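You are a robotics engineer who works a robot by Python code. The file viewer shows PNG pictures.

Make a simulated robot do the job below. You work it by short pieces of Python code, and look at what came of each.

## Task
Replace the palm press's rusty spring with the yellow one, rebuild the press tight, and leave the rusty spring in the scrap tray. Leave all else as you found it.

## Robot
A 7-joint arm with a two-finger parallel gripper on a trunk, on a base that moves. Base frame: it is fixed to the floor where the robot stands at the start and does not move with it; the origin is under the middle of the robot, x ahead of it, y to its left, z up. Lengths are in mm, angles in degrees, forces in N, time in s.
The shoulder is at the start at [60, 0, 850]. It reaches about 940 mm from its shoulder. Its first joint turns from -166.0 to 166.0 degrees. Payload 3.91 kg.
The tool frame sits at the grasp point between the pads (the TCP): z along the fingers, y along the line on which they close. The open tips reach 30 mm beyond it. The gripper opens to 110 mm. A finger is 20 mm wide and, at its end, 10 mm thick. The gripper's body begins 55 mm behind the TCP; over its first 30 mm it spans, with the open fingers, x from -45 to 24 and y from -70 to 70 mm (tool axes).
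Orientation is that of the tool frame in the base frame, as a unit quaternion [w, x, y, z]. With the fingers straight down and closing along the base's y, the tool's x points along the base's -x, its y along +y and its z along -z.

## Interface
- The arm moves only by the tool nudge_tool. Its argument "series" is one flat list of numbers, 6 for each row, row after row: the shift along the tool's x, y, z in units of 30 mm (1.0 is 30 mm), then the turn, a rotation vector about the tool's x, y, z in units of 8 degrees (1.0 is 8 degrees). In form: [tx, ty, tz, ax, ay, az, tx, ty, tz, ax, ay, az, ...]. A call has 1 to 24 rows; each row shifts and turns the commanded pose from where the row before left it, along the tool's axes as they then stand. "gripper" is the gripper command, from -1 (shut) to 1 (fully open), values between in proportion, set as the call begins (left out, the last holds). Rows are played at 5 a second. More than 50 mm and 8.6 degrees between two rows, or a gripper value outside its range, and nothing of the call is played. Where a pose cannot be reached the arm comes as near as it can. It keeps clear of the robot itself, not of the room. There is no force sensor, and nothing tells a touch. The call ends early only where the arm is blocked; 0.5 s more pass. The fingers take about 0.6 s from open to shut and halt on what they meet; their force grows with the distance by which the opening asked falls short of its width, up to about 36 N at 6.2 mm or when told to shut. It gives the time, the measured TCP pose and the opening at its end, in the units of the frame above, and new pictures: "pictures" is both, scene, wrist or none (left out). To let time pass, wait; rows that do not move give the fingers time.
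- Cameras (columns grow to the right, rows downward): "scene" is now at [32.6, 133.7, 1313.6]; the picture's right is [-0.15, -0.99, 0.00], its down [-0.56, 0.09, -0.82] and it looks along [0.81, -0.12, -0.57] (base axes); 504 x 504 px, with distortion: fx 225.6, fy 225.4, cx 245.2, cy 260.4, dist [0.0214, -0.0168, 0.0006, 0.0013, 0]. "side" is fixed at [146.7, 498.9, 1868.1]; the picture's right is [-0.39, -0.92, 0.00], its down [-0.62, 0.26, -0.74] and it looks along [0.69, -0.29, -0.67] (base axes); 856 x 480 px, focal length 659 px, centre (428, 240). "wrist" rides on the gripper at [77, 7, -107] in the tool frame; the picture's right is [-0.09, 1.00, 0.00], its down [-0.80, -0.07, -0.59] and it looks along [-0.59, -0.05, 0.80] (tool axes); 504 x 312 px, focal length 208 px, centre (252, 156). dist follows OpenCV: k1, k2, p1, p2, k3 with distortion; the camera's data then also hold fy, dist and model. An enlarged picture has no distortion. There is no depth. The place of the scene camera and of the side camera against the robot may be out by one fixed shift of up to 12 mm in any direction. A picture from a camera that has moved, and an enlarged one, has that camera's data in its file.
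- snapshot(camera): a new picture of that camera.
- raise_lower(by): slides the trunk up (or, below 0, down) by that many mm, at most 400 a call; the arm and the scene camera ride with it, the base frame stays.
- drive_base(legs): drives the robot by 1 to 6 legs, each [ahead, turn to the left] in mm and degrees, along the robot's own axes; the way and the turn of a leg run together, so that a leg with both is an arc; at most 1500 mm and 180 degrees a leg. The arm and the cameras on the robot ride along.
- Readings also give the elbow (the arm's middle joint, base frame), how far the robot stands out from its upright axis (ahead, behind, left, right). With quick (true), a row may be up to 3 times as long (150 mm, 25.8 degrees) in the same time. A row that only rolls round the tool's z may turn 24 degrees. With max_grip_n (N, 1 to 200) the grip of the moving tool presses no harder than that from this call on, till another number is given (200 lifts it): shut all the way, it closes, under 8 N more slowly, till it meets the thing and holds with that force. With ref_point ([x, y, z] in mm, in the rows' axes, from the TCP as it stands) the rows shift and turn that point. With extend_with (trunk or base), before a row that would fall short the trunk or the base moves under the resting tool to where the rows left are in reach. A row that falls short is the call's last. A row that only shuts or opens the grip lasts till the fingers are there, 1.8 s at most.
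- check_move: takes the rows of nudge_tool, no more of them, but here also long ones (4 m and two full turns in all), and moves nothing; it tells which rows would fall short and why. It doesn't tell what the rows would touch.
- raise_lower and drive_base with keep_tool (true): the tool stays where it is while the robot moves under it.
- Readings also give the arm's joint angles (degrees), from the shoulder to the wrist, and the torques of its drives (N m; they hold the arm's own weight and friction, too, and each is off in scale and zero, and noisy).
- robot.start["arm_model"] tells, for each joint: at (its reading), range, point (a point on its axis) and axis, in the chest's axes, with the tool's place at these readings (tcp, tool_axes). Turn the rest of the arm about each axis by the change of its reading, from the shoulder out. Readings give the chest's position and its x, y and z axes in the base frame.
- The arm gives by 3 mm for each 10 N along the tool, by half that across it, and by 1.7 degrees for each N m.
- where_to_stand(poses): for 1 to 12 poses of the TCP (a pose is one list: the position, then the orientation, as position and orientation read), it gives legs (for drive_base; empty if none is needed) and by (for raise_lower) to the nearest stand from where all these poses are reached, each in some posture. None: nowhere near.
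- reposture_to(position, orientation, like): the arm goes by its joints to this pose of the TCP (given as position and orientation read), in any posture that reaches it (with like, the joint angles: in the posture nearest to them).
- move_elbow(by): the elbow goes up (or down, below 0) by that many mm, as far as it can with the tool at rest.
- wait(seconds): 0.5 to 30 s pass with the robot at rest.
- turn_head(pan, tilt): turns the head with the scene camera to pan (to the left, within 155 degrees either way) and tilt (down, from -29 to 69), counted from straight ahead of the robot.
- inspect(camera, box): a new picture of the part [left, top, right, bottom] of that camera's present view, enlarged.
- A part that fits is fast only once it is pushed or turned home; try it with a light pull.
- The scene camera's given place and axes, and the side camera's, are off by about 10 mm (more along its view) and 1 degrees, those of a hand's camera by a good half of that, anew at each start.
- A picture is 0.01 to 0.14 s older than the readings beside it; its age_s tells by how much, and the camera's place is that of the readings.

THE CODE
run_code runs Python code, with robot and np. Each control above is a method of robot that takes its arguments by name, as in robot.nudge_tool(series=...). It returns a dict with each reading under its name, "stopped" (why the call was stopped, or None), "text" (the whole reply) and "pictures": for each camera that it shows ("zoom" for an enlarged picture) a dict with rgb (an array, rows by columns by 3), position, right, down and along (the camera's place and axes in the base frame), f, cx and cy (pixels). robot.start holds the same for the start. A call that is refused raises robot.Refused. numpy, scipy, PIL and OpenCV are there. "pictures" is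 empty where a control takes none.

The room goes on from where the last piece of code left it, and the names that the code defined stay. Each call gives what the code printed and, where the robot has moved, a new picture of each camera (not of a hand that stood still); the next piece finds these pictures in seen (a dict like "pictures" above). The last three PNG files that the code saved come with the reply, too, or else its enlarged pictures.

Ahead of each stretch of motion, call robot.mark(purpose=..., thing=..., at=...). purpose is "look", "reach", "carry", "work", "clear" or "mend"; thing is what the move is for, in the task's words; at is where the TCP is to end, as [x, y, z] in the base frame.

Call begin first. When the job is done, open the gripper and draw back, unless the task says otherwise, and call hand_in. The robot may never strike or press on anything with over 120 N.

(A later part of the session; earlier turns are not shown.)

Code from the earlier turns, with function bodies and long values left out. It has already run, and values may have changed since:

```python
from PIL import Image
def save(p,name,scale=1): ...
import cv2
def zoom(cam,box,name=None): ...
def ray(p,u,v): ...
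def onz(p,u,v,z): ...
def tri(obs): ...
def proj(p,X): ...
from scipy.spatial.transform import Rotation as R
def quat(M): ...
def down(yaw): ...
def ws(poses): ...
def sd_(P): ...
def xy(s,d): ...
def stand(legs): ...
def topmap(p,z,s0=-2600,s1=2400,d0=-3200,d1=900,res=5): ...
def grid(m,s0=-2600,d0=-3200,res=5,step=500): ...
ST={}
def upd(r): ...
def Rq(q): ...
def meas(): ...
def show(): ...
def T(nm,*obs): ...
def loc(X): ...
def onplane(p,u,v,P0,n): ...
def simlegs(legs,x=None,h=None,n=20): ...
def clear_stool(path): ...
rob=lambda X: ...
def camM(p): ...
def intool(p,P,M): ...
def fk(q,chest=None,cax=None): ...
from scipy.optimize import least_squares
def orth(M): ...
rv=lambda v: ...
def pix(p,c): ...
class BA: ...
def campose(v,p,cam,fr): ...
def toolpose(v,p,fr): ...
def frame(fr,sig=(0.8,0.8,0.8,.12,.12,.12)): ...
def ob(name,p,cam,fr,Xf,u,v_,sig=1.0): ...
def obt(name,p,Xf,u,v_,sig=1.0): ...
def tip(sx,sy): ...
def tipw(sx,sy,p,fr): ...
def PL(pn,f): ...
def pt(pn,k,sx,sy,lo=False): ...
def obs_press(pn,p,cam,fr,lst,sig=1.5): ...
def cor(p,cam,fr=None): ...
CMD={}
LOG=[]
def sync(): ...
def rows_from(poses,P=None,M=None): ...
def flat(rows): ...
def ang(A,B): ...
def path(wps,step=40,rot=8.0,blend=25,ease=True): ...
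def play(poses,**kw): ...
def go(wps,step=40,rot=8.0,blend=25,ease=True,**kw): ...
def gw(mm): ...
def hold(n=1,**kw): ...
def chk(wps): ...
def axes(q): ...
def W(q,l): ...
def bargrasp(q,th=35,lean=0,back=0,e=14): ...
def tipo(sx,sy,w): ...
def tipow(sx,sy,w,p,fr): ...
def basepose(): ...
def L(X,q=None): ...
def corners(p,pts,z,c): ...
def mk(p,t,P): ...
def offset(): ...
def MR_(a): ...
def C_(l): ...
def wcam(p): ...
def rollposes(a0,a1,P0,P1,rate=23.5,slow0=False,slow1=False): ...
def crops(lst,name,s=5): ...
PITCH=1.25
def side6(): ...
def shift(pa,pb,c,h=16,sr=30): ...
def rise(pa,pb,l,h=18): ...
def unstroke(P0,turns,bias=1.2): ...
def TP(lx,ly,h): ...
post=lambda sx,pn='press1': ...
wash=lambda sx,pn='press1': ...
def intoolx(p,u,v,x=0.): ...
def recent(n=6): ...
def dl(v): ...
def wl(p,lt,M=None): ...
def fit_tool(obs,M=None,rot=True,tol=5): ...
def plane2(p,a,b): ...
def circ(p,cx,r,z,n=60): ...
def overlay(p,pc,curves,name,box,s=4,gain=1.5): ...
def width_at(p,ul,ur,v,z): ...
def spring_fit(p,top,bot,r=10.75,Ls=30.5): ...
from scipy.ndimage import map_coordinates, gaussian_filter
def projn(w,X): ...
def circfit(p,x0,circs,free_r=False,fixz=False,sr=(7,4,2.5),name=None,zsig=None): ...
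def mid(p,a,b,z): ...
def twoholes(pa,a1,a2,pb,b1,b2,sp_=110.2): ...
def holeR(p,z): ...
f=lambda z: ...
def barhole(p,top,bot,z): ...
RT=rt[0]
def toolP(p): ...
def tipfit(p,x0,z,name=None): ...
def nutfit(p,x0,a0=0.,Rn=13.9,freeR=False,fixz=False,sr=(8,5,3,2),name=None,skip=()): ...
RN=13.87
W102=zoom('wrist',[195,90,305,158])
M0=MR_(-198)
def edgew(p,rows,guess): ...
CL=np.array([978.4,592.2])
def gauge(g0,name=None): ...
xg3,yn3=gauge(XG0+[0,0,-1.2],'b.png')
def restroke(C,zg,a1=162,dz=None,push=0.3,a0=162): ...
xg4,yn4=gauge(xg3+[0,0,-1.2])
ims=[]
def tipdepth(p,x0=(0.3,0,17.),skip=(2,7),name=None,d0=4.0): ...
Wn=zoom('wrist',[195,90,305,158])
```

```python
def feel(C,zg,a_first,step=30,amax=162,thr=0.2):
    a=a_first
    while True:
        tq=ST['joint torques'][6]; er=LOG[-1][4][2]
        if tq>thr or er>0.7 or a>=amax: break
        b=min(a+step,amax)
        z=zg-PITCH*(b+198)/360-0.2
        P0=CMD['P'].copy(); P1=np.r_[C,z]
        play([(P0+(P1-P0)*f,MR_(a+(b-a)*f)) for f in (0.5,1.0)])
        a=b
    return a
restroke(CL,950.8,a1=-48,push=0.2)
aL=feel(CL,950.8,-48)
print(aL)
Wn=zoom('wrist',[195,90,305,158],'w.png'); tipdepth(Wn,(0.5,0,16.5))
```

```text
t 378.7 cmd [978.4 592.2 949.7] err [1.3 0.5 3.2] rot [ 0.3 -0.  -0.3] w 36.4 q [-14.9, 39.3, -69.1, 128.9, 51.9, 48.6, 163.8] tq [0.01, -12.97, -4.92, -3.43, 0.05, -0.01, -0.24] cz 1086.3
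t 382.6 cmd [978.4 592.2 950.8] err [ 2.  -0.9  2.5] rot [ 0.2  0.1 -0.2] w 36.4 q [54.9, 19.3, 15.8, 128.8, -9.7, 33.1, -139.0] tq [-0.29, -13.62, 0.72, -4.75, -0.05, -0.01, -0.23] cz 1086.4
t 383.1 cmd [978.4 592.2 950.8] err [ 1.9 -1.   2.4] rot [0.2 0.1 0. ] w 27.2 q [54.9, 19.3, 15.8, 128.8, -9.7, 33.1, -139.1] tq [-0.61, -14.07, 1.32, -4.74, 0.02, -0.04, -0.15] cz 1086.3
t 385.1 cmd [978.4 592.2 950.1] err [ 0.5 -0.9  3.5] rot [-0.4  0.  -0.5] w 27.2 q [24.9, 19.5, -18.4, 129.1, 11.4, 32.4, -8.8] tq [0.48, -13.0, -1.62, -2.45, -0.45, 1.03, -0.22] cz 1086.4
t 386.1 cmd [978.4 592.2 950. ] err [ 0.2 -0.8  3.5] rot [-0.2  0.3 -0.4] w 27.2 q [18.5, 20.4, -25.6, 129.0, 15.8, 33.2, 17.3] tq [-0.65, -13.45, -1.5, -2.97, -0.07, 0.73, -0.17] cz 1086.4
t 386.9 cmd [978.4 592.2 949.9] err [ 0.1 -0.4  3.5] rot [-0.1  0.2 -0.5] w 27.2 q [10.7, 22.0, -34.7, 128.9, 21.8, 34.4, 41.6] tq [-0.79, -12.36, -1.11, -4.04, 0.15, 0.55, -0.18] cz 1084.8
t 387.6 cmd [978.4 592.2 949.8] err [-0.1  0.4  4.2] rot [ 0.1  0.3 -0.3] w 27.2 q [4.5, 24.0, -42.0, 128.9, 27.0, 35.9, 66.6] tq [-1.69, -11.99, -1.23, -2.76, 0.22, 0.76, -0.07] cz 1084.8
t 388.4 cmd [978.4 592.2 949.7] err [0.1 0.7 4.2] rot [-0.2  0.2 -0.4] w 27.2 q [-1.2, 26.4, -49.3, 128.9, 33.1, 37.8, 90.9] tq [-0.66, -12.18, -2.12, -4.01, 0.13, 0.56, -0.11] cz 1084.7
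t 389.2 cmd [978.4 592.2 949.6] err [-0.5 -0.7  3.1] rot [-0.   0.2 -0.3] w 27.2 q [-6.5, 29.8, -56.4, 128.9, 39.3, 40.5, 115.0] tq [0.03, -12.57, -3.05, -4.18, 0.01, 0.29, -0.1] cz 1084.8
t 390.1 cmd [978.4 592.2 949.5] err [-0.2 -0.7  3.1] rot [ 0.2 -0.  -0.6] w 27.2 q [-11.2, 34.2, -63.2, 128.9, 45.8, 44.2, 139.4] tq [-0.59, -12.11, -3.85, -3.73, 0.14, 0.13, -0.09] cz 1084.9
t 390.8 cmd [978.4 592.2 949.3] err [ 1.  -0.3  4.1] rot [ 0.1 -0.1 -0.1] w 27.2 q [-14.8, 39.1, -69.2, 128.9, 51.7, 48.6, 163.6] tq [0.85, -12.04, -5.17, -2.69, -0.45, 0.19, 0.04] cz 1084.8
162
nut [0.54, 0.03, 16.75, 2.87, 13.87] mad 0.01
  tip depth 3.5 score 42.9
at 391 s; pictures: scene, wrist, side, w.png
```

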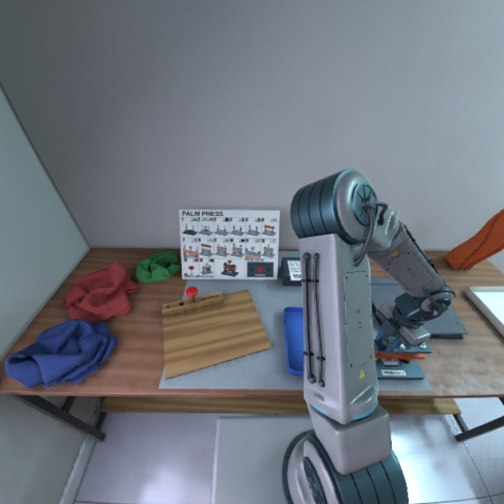

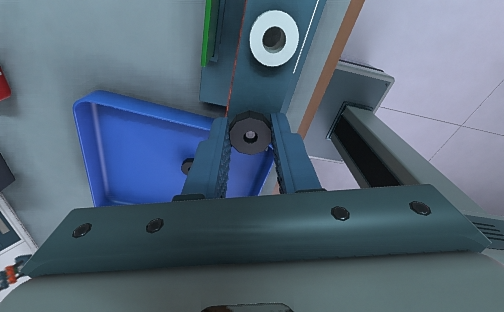

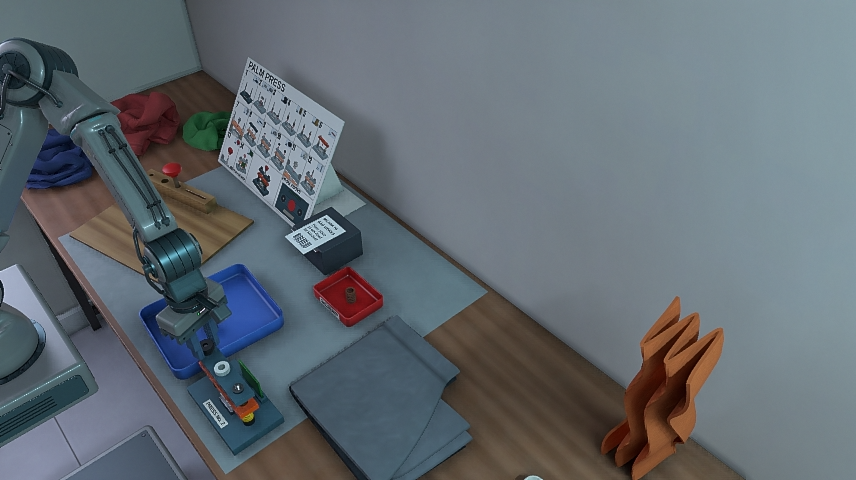

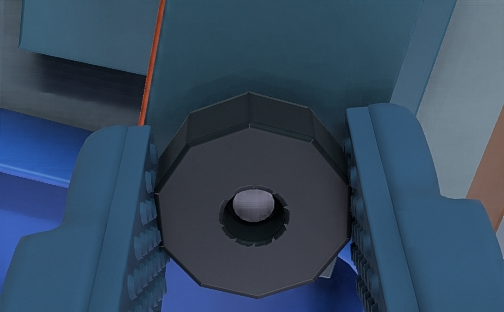

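```python
hold(1,gripper=gw(36))
play(rollposes(162,92.5,CMD['P'],np.r_[CL,949.6]))
hold(1,gripper=-1)
a=92.5
Wn=zoom('wrist',[195,90,305,158]); tipdepth(Wn,(0.5,0,16.5))
for k in range(4):
    P0=CMD['P'].copy()
    play([(P0,MR_(a+7)),(P0,MR_(a+14))]); a+=14
    Wn=zoom('wrist',[195,90,305,158],'w.png'); d,y=tipdepth(Wn,(0.5,0,16.5))
    if ST['joint torques'][6]>0.3 or y[3]<-4 or ST['width']>27.9: break
print(a)
```

```text
t 391.6 cmd [978.4 592.2 949.3] err [ 1.6 -0.4  2.1] rot [ 0.  -0.1 -0.2] w 36.1 q [-14.7, 39.2, -69.0, 129.0, 51.9, 48.5, 163.5] tq [-0.29, -13.43, -5.18, -4.08, -0.11, -0.05, -0.24] cz 1084.8
t 392.8 cmd [978.4 592.2 949.6] err [ 0.2 -0.4  1.4] rot [ 0.   0.4 -0.3] w 36.1 q [-5.1, 28.8, -54.1, 129.0, 37.4, 39.4, 107.3] tq [-0.36, -13.12, -3.18, -4.59, -0.11, 0.0, -0.11] cz 1084.8
t 393.3 cmd [978.4 592.2 949.6] err [-0.3 -0.6  1.6] rot [0.1 0.3 0. ] w 27.4 q [-5.1, 28.8, -54.2, 129.0, 37.4, 39.3, 107.2] tq [-0.87, -12.95, -2.87, -3.8, -0.1, 0.47, -0.05] cz 1084.8
nut [0.09, -0.0, 16.27, 0.14, 13.87] mad 0.21
  tip depth 3.35 score 36.3
t 394.1 cmd [978.4 592.2 949.6] err [-0.3 -0.6  1.6] rot [0.1 0.1 0. ] w 27.1 q [-7.1, 30.6, -57.3, 128.9, 40.4, 41.0, 118.2] tq [0.1, -12.16, -4.37, -4.32, 0.11, 0.09, 0.03] cz 1084.8
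nut [0.05, -0.02, 16.28, -2.8, 13.87] mad 0.05
  tip depth 3.35 score 40.9
t 395.0 cmd [978.4 592.2 949.6] err [-0.3 -0.8  1.6] rot [ 0.2 -0.   0.1] w 26.0 q [-9.3, 32.5, -60.4, 128.8, 43.4, 42.8, 129.4] tq [-0.34, -12.27, -4.74, -4.03, 0.35, -0.09, 0.12] cz 1084.8
nut [-0.1, -0.06, 16.37, -11.88, 13.87] mad 0.02
  tip depth 3.4 score 62.2
120.5
at 395 s; pictures: scene, wrist, side, w.png
```

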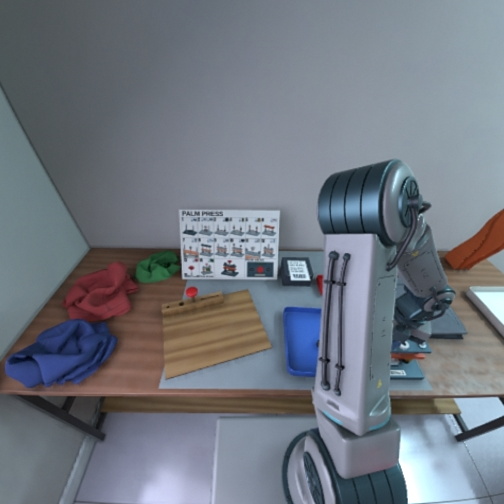

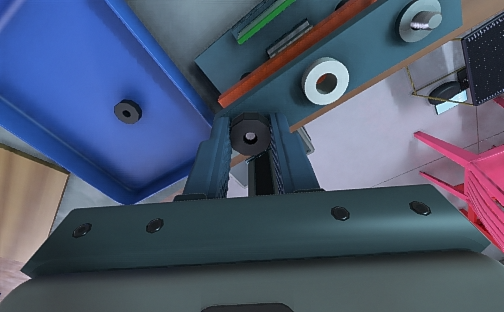

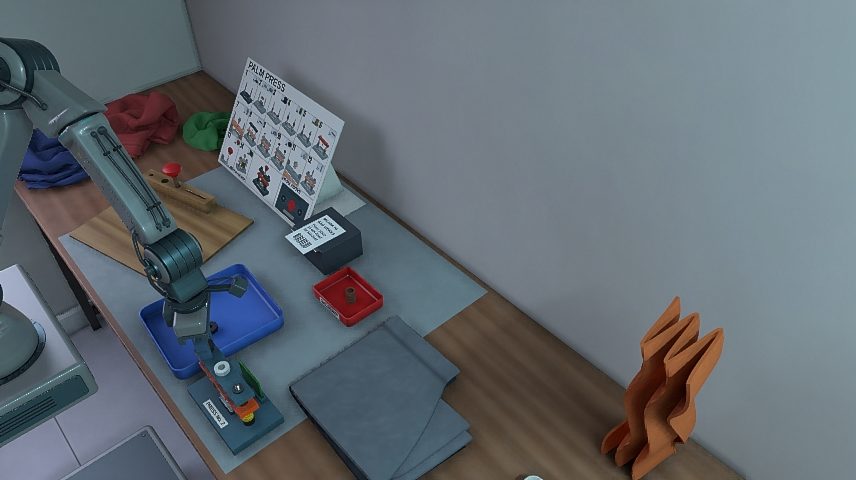

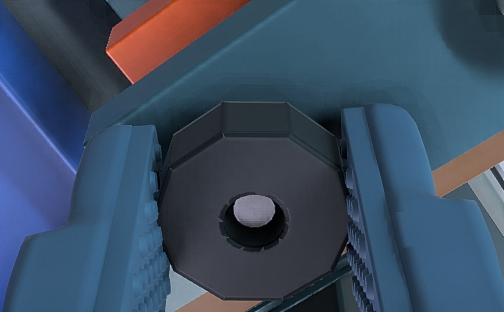

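```python
P0=CMD['P'].copy()
play([(P0,MR_(a+6)),(P0,MR_(a+12))],max_grip_n=200,gripper=-1); a+=12
Wn=zoom('wrist',[195,90,305,158],'w.png')
y=nutfit(Wn,[0,0,16.3],a0=-22,Rn=RN,skip=(2,3,7,8),sr=(8,5,3,2),name='f.png')
print(a,a+y[3])
```

```text
t 395.7 cmd [978.4 592.2 949.6] err [0.1 0.  2.9] rot [ 0.2 -0.   0.6] w 26.1 q [-10.9, 34.3, -62.9, 128.8, 45.9, 44.3, 138.8] tq [0.02, -12.72, -4.84, -4.27, 0.4, 0.15, 0.28] cz 1084.8
nut [-0.24, -0.04, 16.39, -13.4, 13.87] mad 0.01
132.5 119.10130312129397
at 396 s; pictures: scene, wrist, side, w.png, f.png
```

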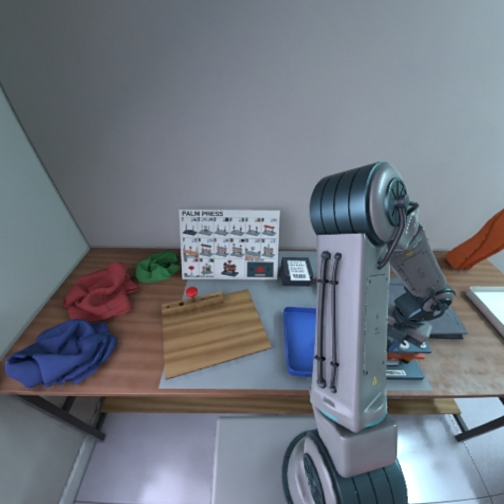

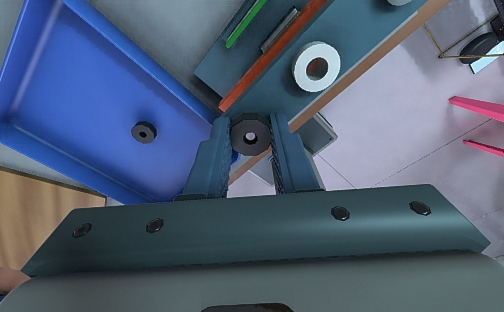

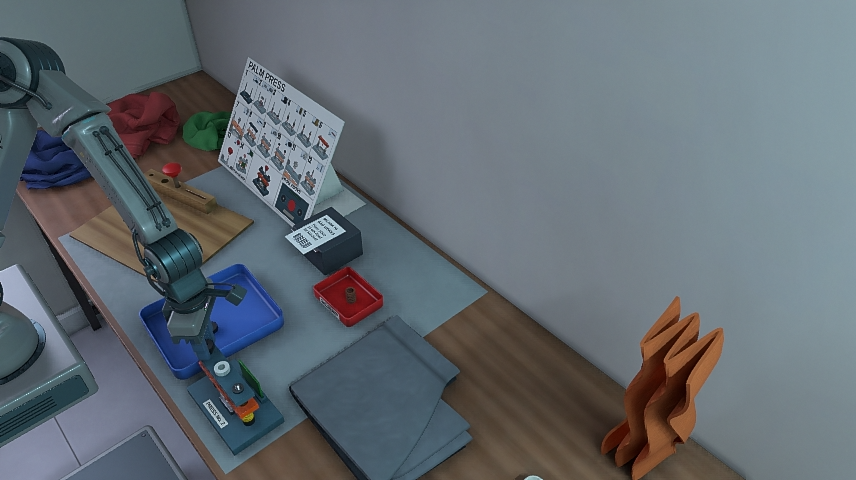

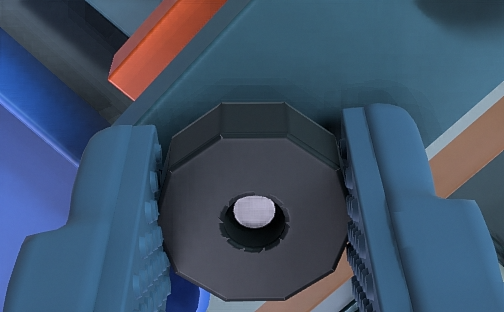

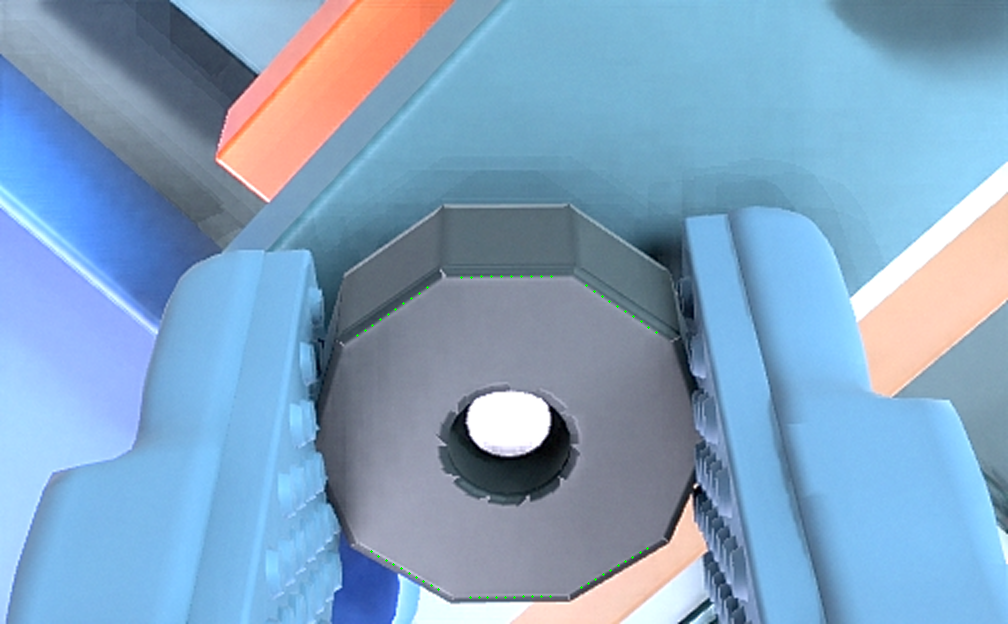

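```python
def bushang(a,zg,yn):
    th=np.radians(18.35+162-a); g=np.array([55.6*np.cos(th),55.6*np.sin(th),zg])
    full=robot.snapshot(camera='wrist')['pictures']['wrist']
    u,v=proj(wcam(full),g)[0]
    Wg=zoom('wrist',[int(u-55),max(0,int(v-36)),int(u+55),max(0,int(v-36))+72])
    xg,_=circfit(Wg,g,[(13.07,0,0,356)],sr=(14,7,4,2.5),name='b.png')
    ang=np.degrees(np.arctan2(xg[1]-yn[1],xg[0]-yn[0])); print('bush angle',round(ang,2),'expected',round(np.degrees(th),2),'nut vs bar',round(yn[3]-ang,2))
    return ang
ang=bushang(a,26.8,y)
assert abs(ang-(18.35+162-a))<2.5
play([(P0,MR_(a+6)),(P0,MR_(a+12))]); a+=12
Wn=zoom('wrist',[195,90,305,158],'w.png')
y=nutfit(Wn,[0,0,16.3],a0=-17,Rn=RN,skip=(2,3,7,8),sr=(10,5,3,2),name='f.png')
ang=bushang(a,26.8,y)
```

```text
circ [36.42, 41.99, 26.48] r [13.07] mad 0.22
bush angle 48.91 expected 47.85 nut vs bar -62.31
t 396.4 cmd [978.4 592.2 949.6] err [ 0.  -0.1  3. ] rot [ 0.2 -0.2  1.1] w 25.9 q [-12.4, 36.1, -65.3, 128.7, 48.2, 45.9, 148.1] tq [-0.44, -12.6, -5.68, -3.9, 0.42, 0.2, 0.57] cz 1084.8
nut [-0.45, -0.01, 16.42, -14.62, 13.87] mad 0.02
circ [43.89, 33.71, 26.42] r [13.07] mad 0.24
bush angle 37.25 expected 35.85 nut vs bar -51.86
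at 396 s; pictures: scene, wrist, side, w.png, f.png, b.png
```

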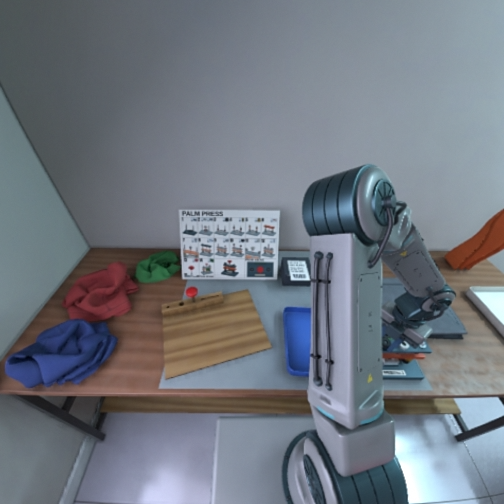

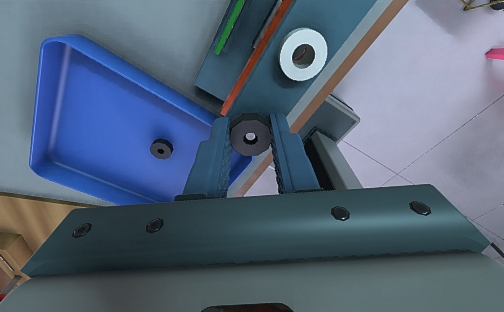

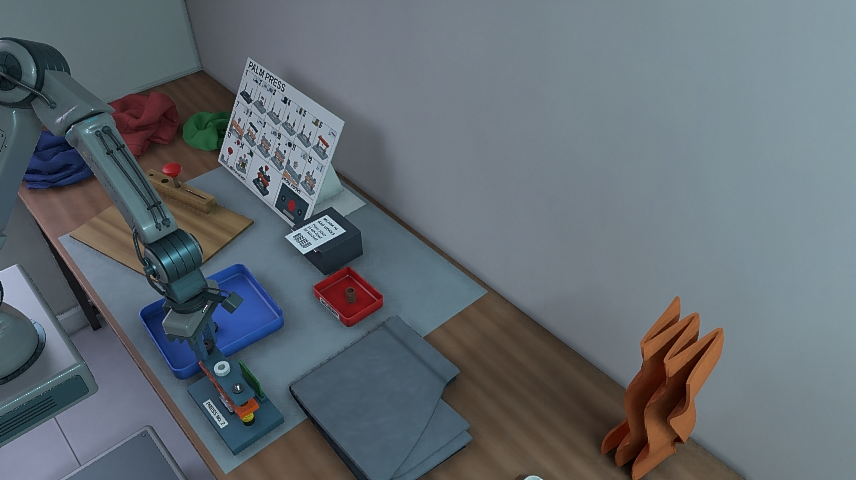

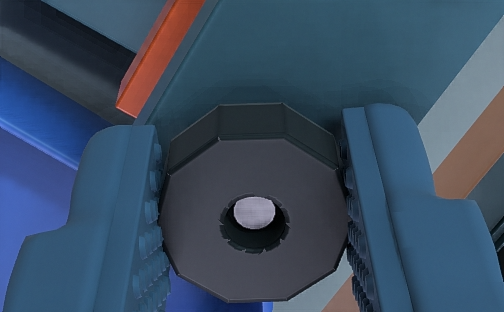

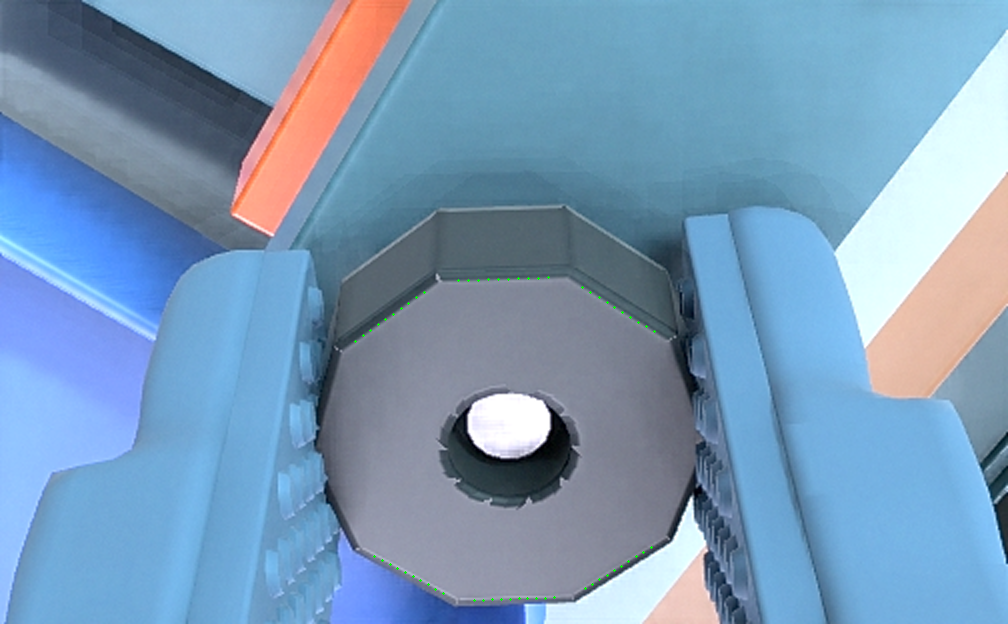

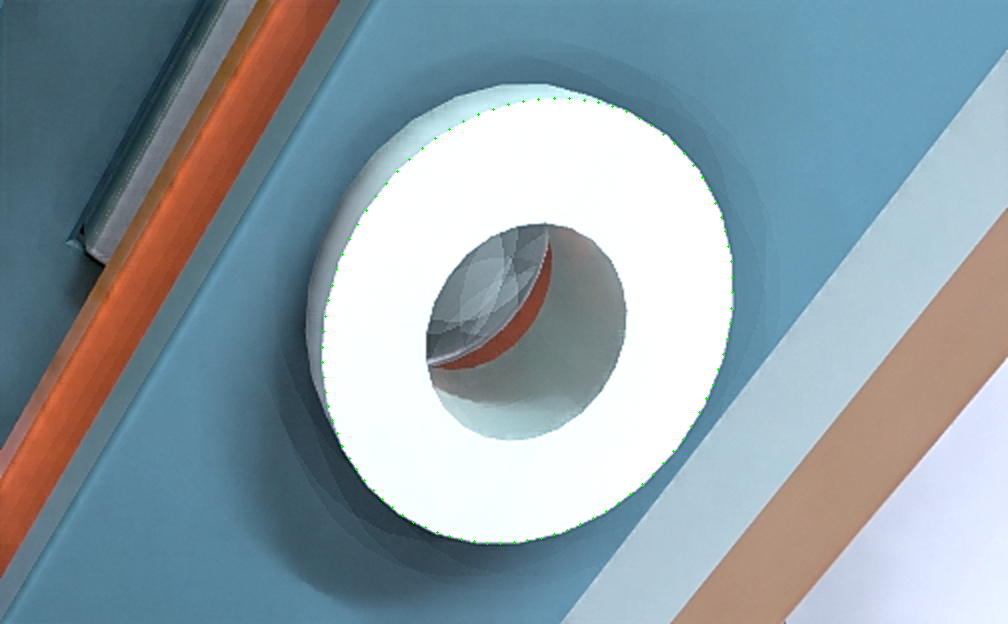

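```python
def rollpath(pts,a0,a1,n,f0=0.0,f1=1.0,blend=30):
    # n poses along a blended polyline, rolling from a0 to a1 between the shares f0..f1 of the rows
    from scipy.interpolate import interp1d
    pts=np.array(pts,float); s=np.r_[0,np.cumsum(np.linalg.norm(np.diff(pts,axis=0),axis=1))]
    ss=np.linspace(0,s[-1],400); X=interp1d(s,pts,axis=0)(ss)
    k=max(1,int(blend/s[-1]*400/2))
    Xp=np.vstack([2*X[0]-X[k:0:-1],X,2*X[-1]-X[-2:-k-2:-1]])
    X=np.stack([np.convolve(Xp[:,i],np.ones(2*k+1)/(2*k+1),'valid') for i in range(3)],1)
    w=np.ones(n); w[0]=0.5; w[-1]=0.35; w[-2]=0.7; u=np.cumsum(w)/w.sum()
    g=np.clip((np.arange(1,n+1)/n-f0)/(f1-f0),0,1)
    return [(X[int(round(t*399))],MR_(a0+(a1-a0)*gg)) for t,gg in zip(u,g)]
P0=CMD['P'].copy()
mk('clear','left nut',P0+[0,0,35])
hold(1,gripper=gw(39))
Wn=zoom('wrist',[195,90,305,158],'w.png')
y=nutfit(Wn,[0,0,16.3],a0=-15,Rn=RN,sr=(10,5,3,2)); ang=bushang(a,26.8,y)
Pn=np.array([1131.0,587.6,831.2])
ps=rollpath([P0,P0+[0,0,40],np.r_[P0[:2]+(Pn[:2]-P0[:2])*0.7,P0[2]+35],np.r_[Pn[:2],920],np.r_[Pn[:2],862]],a,-176,16,f0=0.1,f1=1.0)
ps[-2]=(np.r_[Pn[:2],878],ps[-2][1]); ps[-1]=(np.r_[Pn[:2],862],ps[-1][1])
ps+=[(np.r_[Pn[:2],z],MR_(-176)) for z in (847,836,Pn[2])]
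for p_ in ps: print(p_[0].round(0))
mk('reach','right nut',Pn)
play(ps,quick=True)
W106=zoom('wrist',[195,90,305,158])
y=nutfit(W106,[0,0,17.5],Rn=RN,name='f.png',sr=(12,8,5,3,2))
```

```text
t 396.9 cmd [978.4 592.2 949.6] err [-0.1  0.3  2. ] rot [ 0.2 -0.2  0.1] w 38.9 q [-12.7, 36.2, -65.6, 128.9, 48.4, 46.0, 149.0] tq [-0.68, -12.0, -4.72, -4.06, 0.02, 0.13, -0.16] cz 1084.8
nut [0.38, 0.59, 16.35, -15.55, 13.87] mad 0.02
circ [45.33, 33.44, 26.37] r [13.07] mad 0.24
bush angle 36.16 expected 35.85 nut vs bar -51.7
[978. 592. 960.]
[979. 592. 978.]
[988. 592. 989.]
[1007.  591.  988.]
[1026.  591.  987.]
[1046.  590.  986.]
[1065.  590.  986.]
[1083.  589.  982.]
[1096.  589.  969.]
[1108.  588.  953.]
[1119.  588.  937.]
[1128.  588.  921.]
[1131.  588.  902.]
[1131.  588.  883.]
[1131.  588.  878.]
[1131.  588.  862.]
[1131.  588.  847.]
[1131.  588.  836.]
[1131.  588.  831.]
t 401.0 cmd [1131.   587.6  831.2] err [-1.1 -0.7  2.6] rot [-0.1 -0.1  0.1] w 38.9 q [23.5, 35.3, 6.9, 133.5, -19.5, 11.9, -84.1] tq [-0.69, -15.68, 0.99, -1.93, -0.04, 0.24, -0.13] cz 1084.9
nut [0.13, -1.18, 16.85, 0.11, 13.87] mad 0.2
at 401 s; pictures: scene, wrist, side, w.png, b.png, f.png
```

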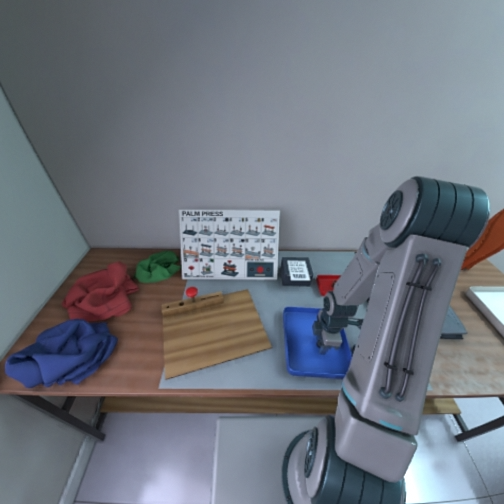

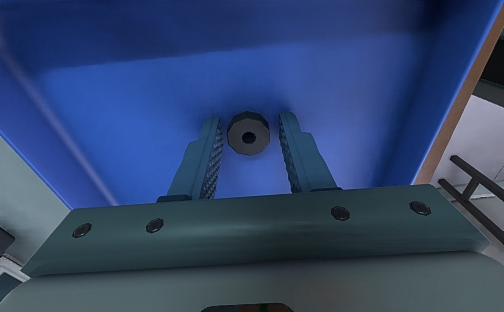

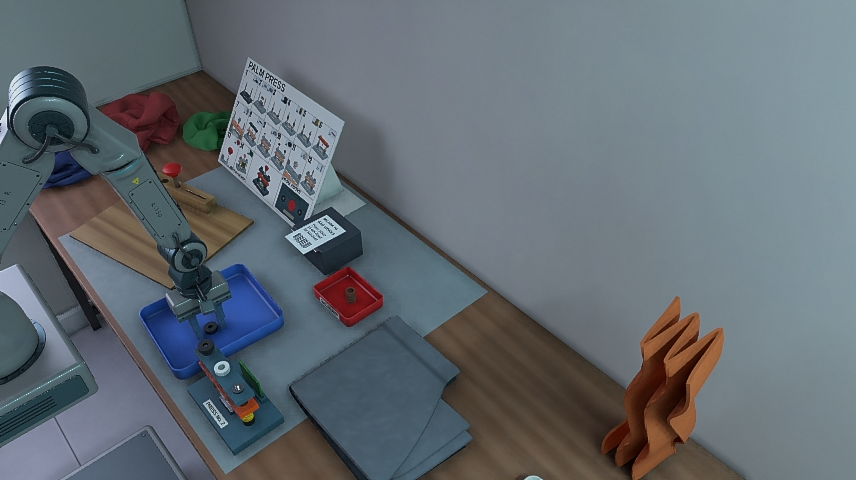

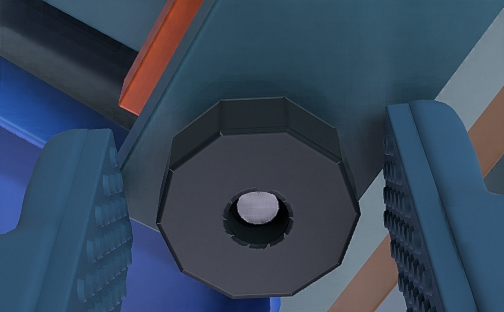

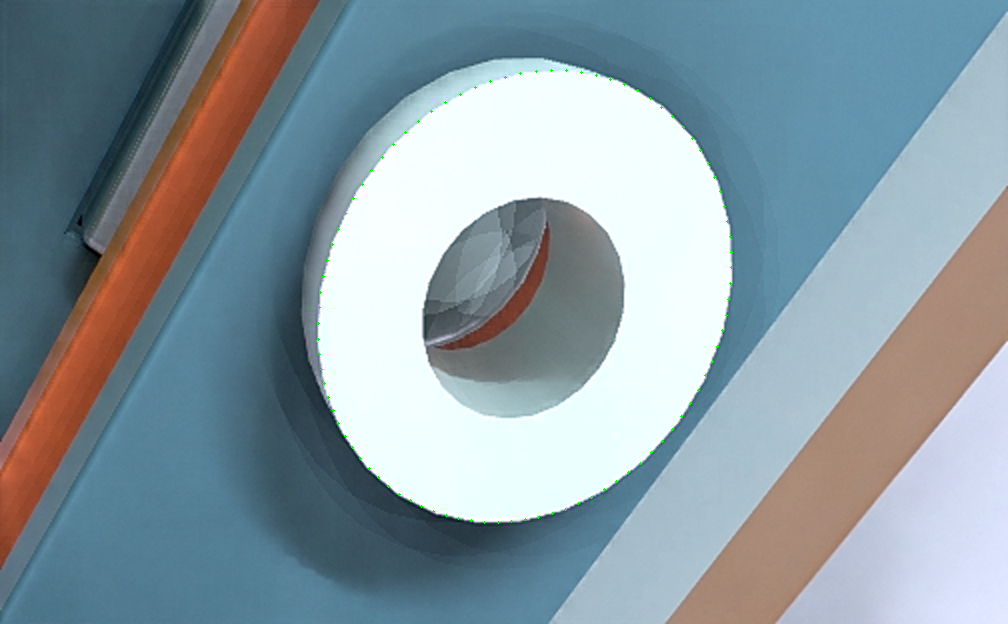

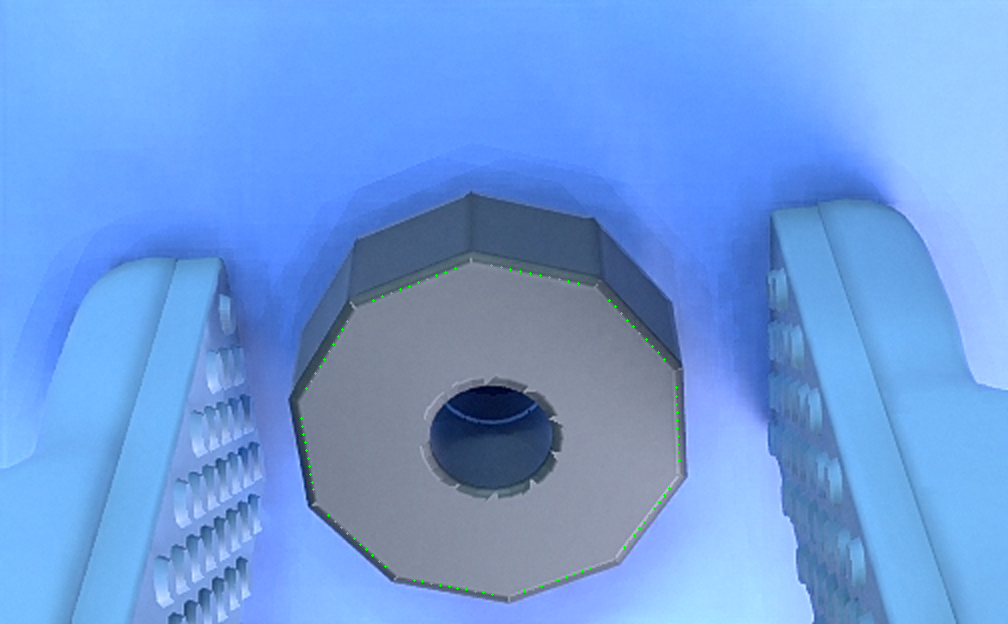

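```python
hold(1,gripper=-1)
W107=zoom('wrist',[195,90,305,158])
yn=nutfit(W107,[0.2,0,17.],Rn=RN,skip=(2,7))
assert 25<ST['width']<28.5
Ph=np.r_[875.6,555.8,C_([0,0,179])[2]]
mk('carry','right nut',np.r_[Ph[:2],956])
P0=CMD['P'].copy()
go([(np.r_[P0[:2],920],MR_(-176)),(np.r_[P0[:2]+(Ph[:2]-P0[:2])*0.36,Ph[2]+2],MR_(-186)),(Ph,M0)],step=40,blend=35)
W108=zoom('wrist',[205,76,295,132],'w.png')
W108n=zoom('wrist',[195,90,305,158])
yn=nutfit(W108n,[0.3,0,17.],Rn=RN,skip=(2,7))
print(np.round(W108['position'],2))
```

```text
t 401.5 cmd [1131.   587.6  831.2] err [ 0.8 -0.6  1.9] rot [0.  0.  0.1] w 25.6 q [23.3, 35.3, 6.8, 133.6, -19.5, 11.9, -84.1] tq [0.16, -14.4, 0.72, -2.88, -0.03, -0.02, -0.23] cz 1084.8
nut [0.19, 0.05, 16.21, 4.15, 13.87] mad 0.25
Traceback (most recent call last):
  File "code150", line 8, in <module>
    go([(np.r_[P0[:2],920],MR_(-176)),(np.r_[P0[:2]+(Ph[:2]-P0[:2])*0.36,Ph[2]+2],MR_(-186)),(Ph,M0)],step=40,blend=35)
    ~~^^^^^^^^^^^^^^^^^^^^^^^^^^^^^^^^^^^^^^^^^^^^^^^^^^^^^^^^^^^^^^^^^^^^^^^^^^^^^^^^^^^^^^^^^^^^^^^^^^^^^^^^^^^^^^^^^
  File "code28", line 51, in go
    def go(wps,step=40,rot=8.0,blend=25,ease=True,**kw): return play(path(wps,step,rot,blend,ease),**kw)
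                                                                     ~~~~^^^^^^^^^^^^^^^^^^^^^^^^^
  File "code28", line 20, in path
    cost=[max(np.linalg.norm(Ps[i+1]-Ps[i])/step,ang(Ms[i],Ms[i+1])/rot,1e-6) for i in range(len(wps))]
                                                 ~~~^^^^^^^^^^^^^^^
TypeError: 'numpy.float64' object is not callable
at 402 s; pictures: scene, wrist, side, 646_zoom.png
```

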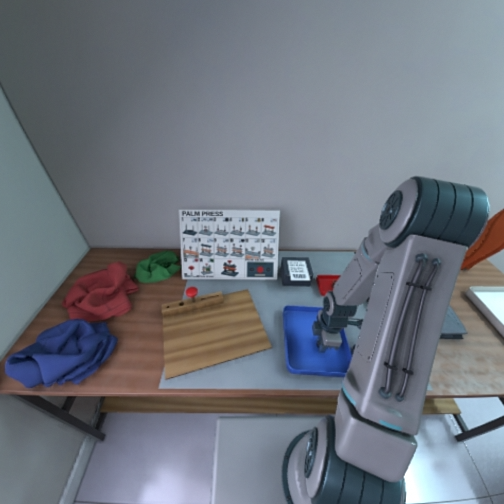

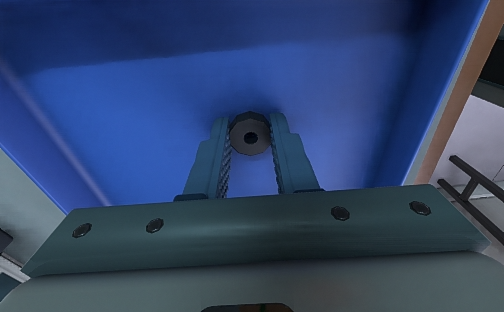

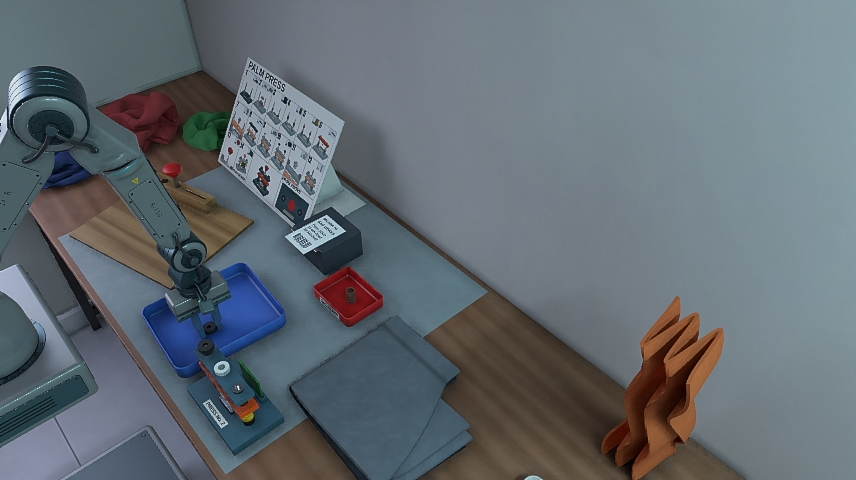

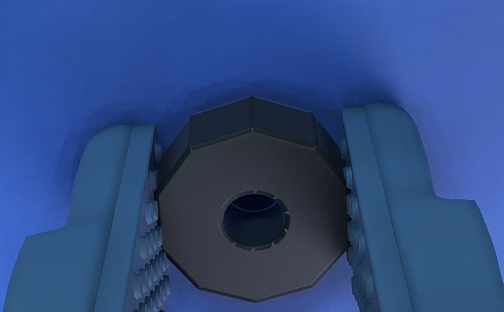

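```python
def ang(A,B): return np.degrees(np.linalg.norm(R.from_matrix(A.T@B).as_rotvec()))
def nutfit3(p,y0,name=None,skip=(2,7),sr=(4,3,2)):
    w=wcam(p); im=gaussian_filter(p['rgb'][...,0].astype(float),0.7)
    y=np.r_[y0[:4],0,0]
    def pts(y,k,f):
        t0=np.radians(y[3]+36*k); t1=t0+np.radians(36)
        q=RN*(np.array([np.cos(t0),np.sin(t0),0])[None]*(1-f[:,None])+np.array([np.cos(t1),np.sin(t1),0])[None]*f[:,None])
        return projn(w,q@rv(np.r_[y[4:6],0]).T+y[:3])
    f=np.linspace(0.15,0.85,12)
    for s in sr:
        data=[]; c=projn(w,np.array([y[:3]]))[0]
        for k in range(10):
            if k in skip: continue
            q=pts(y,k,f); tg=q[-1]-q[0]; n=np.array([tg[1],-tg[0]]); n/=np.linalg.norm(n)
            if n@(q.mean(0)-c)<0: n=-n
            ds=np.arange(-s-0.5,s+0.51,0.125); S=q[:,None]+ds[None,:,None]*n
            g=-np.gradient(map_coordinates(im,[S[...,1],S[...,0]],order=3,mode='nearest'),axis=1)
            j=g[:,4:-4].argmax(1)+4; data.append((k,q+ds[j][:,None]*n,n))
        o=least_squares(lambda v:np.concatenate([(pts(v,k,f)-e)@n for k,e,n in data]),y,loss='cauchy',f_scale=0.6); y=o.x
    print('nut3',y.round(2).tolist(),'mad',np.median(np.abs(o.fun)).round(2))
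    if name:
        a_=cv2.resize(np.clip(255*(p['rgb']/255.*1.8)**0.8,0,255).astype(np.uint8),None,fx=2,fy=2,interpolation=cv2.INTER_CUBIC)
        for k,e,n in data:
            for u,v in pts(y,k,f): cv2.circle(a_,(int(round(2*u+0.5)),int(round(2*v+0.5))),1,(0,255,0),-1)
        Image.fromarray(a_).save(name)
    return y
nutfit3(W106,[0.13,-1.18,16.85,0.11]); nutfit3(W102,[0.51,0.08,17.02,0.63]); y3=nutfit3(W107,yn,'f.png')
St=zoom('side',[125,245,305,400],'s.png')
for l in LOG[-2:]: print(l[0],l[3],l[6])
```

```text
nut3 [0.19, -1.18, 16.73, -0.06, -0.38, 0.13] mad 0.01
nut3 [0.45, 0.08, 17.13, 0.69, 0.01, -0.11] mad 0.01
nut3 [0.58, 0.08, 15.53, 4.25, -0.13, 0.91] mad 0.02
401.0 [-1.1 -0.7  2.6] [-0.69, -15.68, 0.99, -1.93, -0.04, 0.24, -0.13]
401.5 [ 0.8 -0.6  1.9] [0.16, -14.4, 0.72, -2.88, -0.03, -0.02, -0.23]
at 402 s; pictures: f.png, s.png
```

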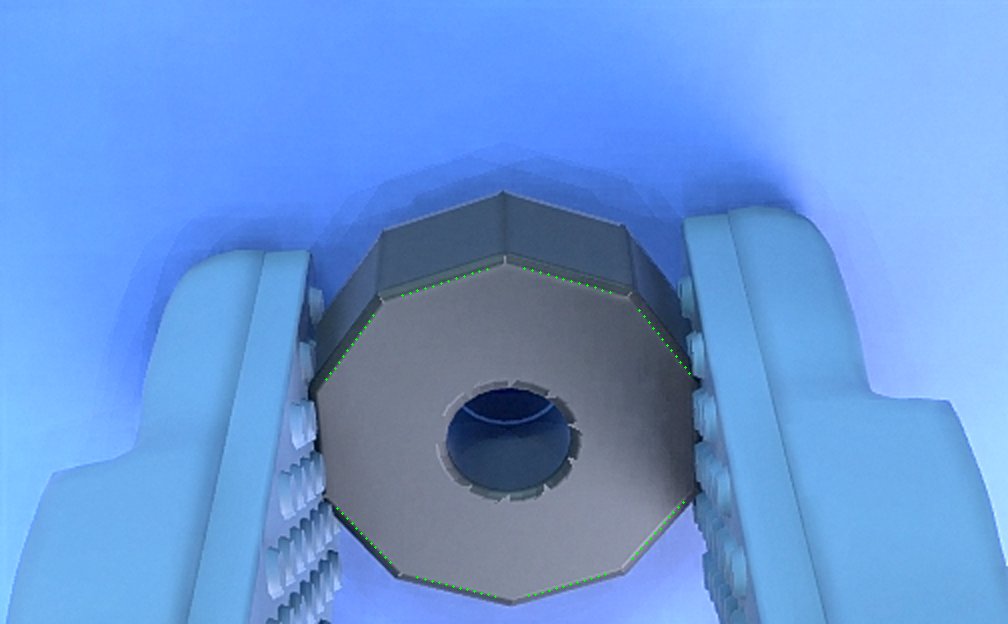

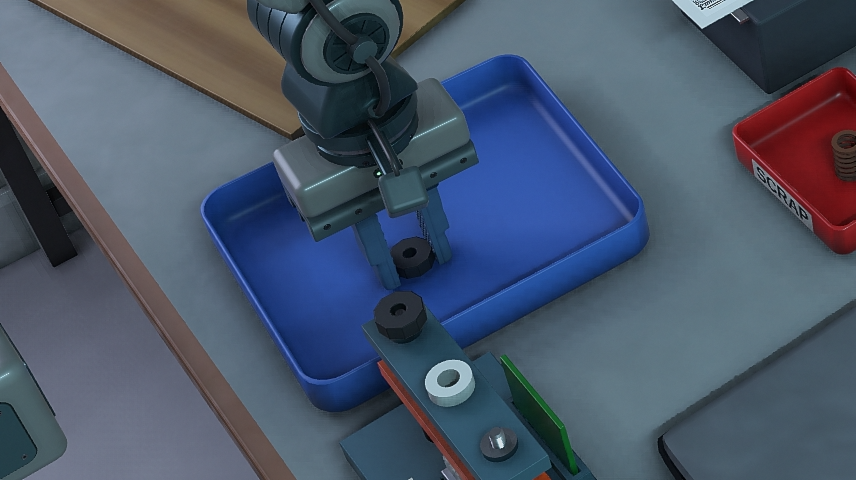

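```python
P0=CMD['P'].copy()
go([(np.r_[P0[:2],920],MR_(-176)),(np.r_[P0[:2]+(Ph[:2]-P0[:2])*0.36,Ph[2]+2],MR_(-186)),(Ph,M0)],step=40,blend=35)
W108=zoom('wrist',[205,76,295,132],'w.png')
W108n=zoom('wrist',[195,90,305,158])
yn=nutfit(W108n,[0.3,0,16.],a0=4,Rn=RN,skip=(2,7)); y3=nutfit3(W108n,yn,'f.png')
print(np.round(W108['position'],2))
```

```text
t 404.2 cmd [875.6 555.8 993.5] err [-0.2  0.7  0.6] rot [-0.1  0.2  0. ] w 25.6 q [64.8, 23.4, 16.1, 112.6, -9.1, 45.0, -150.9] tq [0.2, -16.85, 1.32, -5.63, -0.11, -0.08, -0.23] cz 1085.3
nut [0.16, 0.01, 16.24, 4.3, 13.87] mad 0.25
nut3 [0.49, 0.03, 15.66, 4.27, -0.08, 0.75] mad 0.02
[ 807.8  516.7 1103.6]
at 404 s; pictures: scene, wrist, side, w.png, f.png
```

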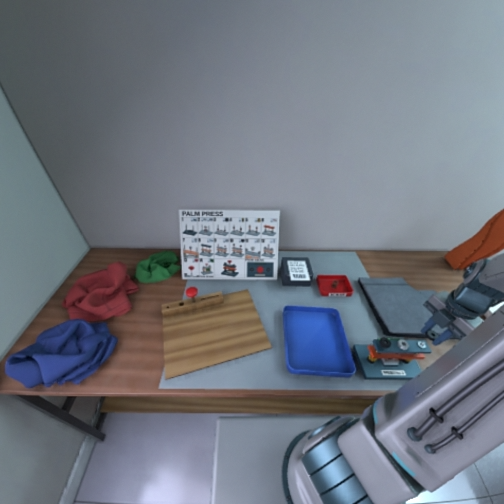

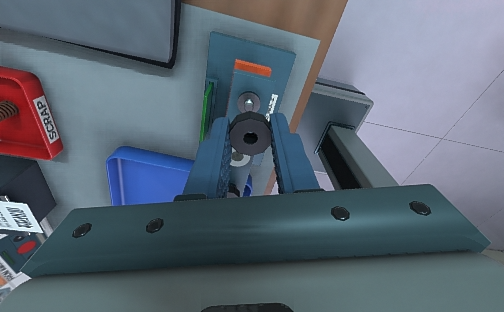

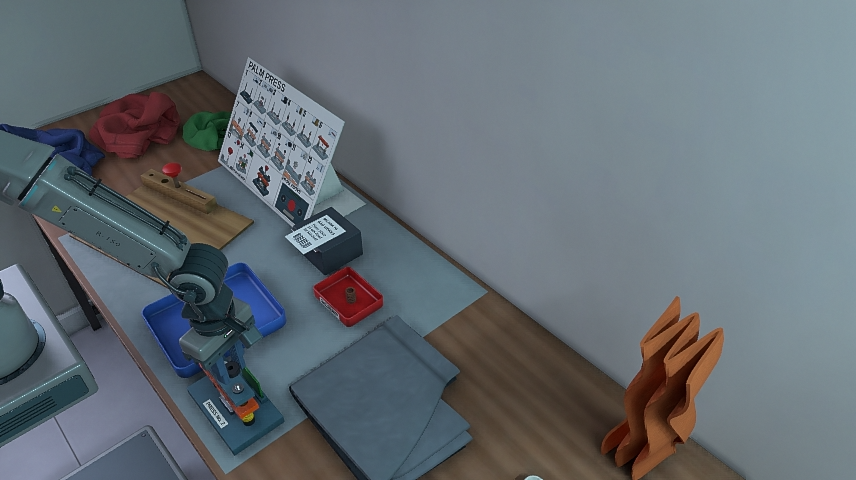

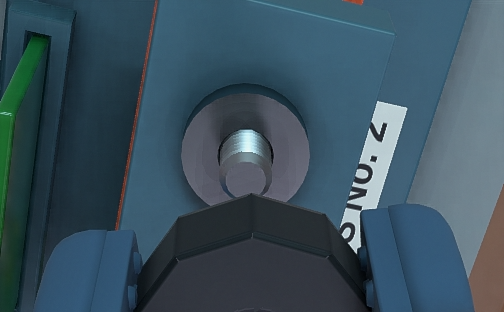

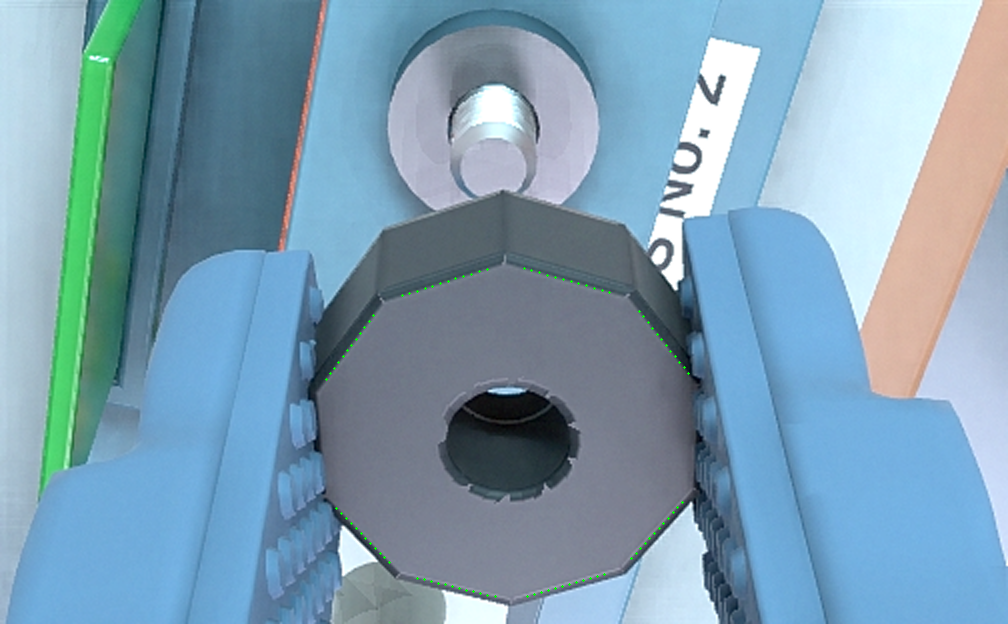

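```python
xa,_=circfit(W108,onz(wcam(W108),245,153,74.5),[(10.0,0,-125,125)],sr=(4,2.5),name='a.png')
zt=xa[2]-11.1
t,_=circfit(W108,onz(wcam(W108),246,183,zt),[(RT,0,-105,105)],fixz=True,sr=(4,2.5))
WT=xa[:2]-t[:2]; NB=np.array([0.65,0.05])
d=t[:2]-NB; print('washer-tip',WT,'tip-nut',d)
assert np.abs(d).max()<3 and 60<zt<66
P0=CMD['P'].copy(); dz=zt-33.3
P=P0+M0@np.array([d[0]*0.6+0.3,d[1]*0.8,dz])
play([(P0+(P-P0)*f,M0) for f in (0.35,0.7,0.92,1.0)])
W109=zoom('wrist',[205,84,295,140],'w.png')
print(xa[2]-(W108['position'][2]-W109['position'][2]), xa[2]-dz)
```

```text
circ [0.36, -0.83, 73.16] r [10.0] mad 0.23
circ [1.08, -0.76, 62.06] r [2.96] mad 0.17
washer-tip [-0.7 -0.1] tip-nut [ 0.4 -0.8]
t 405.3 cmd [875.5 554.9 964.7] err [0.4 0.8 2.1] rot [-0.2  0.2 -0.2] w 25.6 q [63.9, 26.2, 15.3, 113.7, -10.3, 41.1, -149.6] tq [-0.47, -17.43, 1.09, -5.22, -0.06, -0.03, -0.15] cz 1085.3
44.26236663415435 44.4
at 405 s; pictures: scene, wrist, side, a.png, w.png
```

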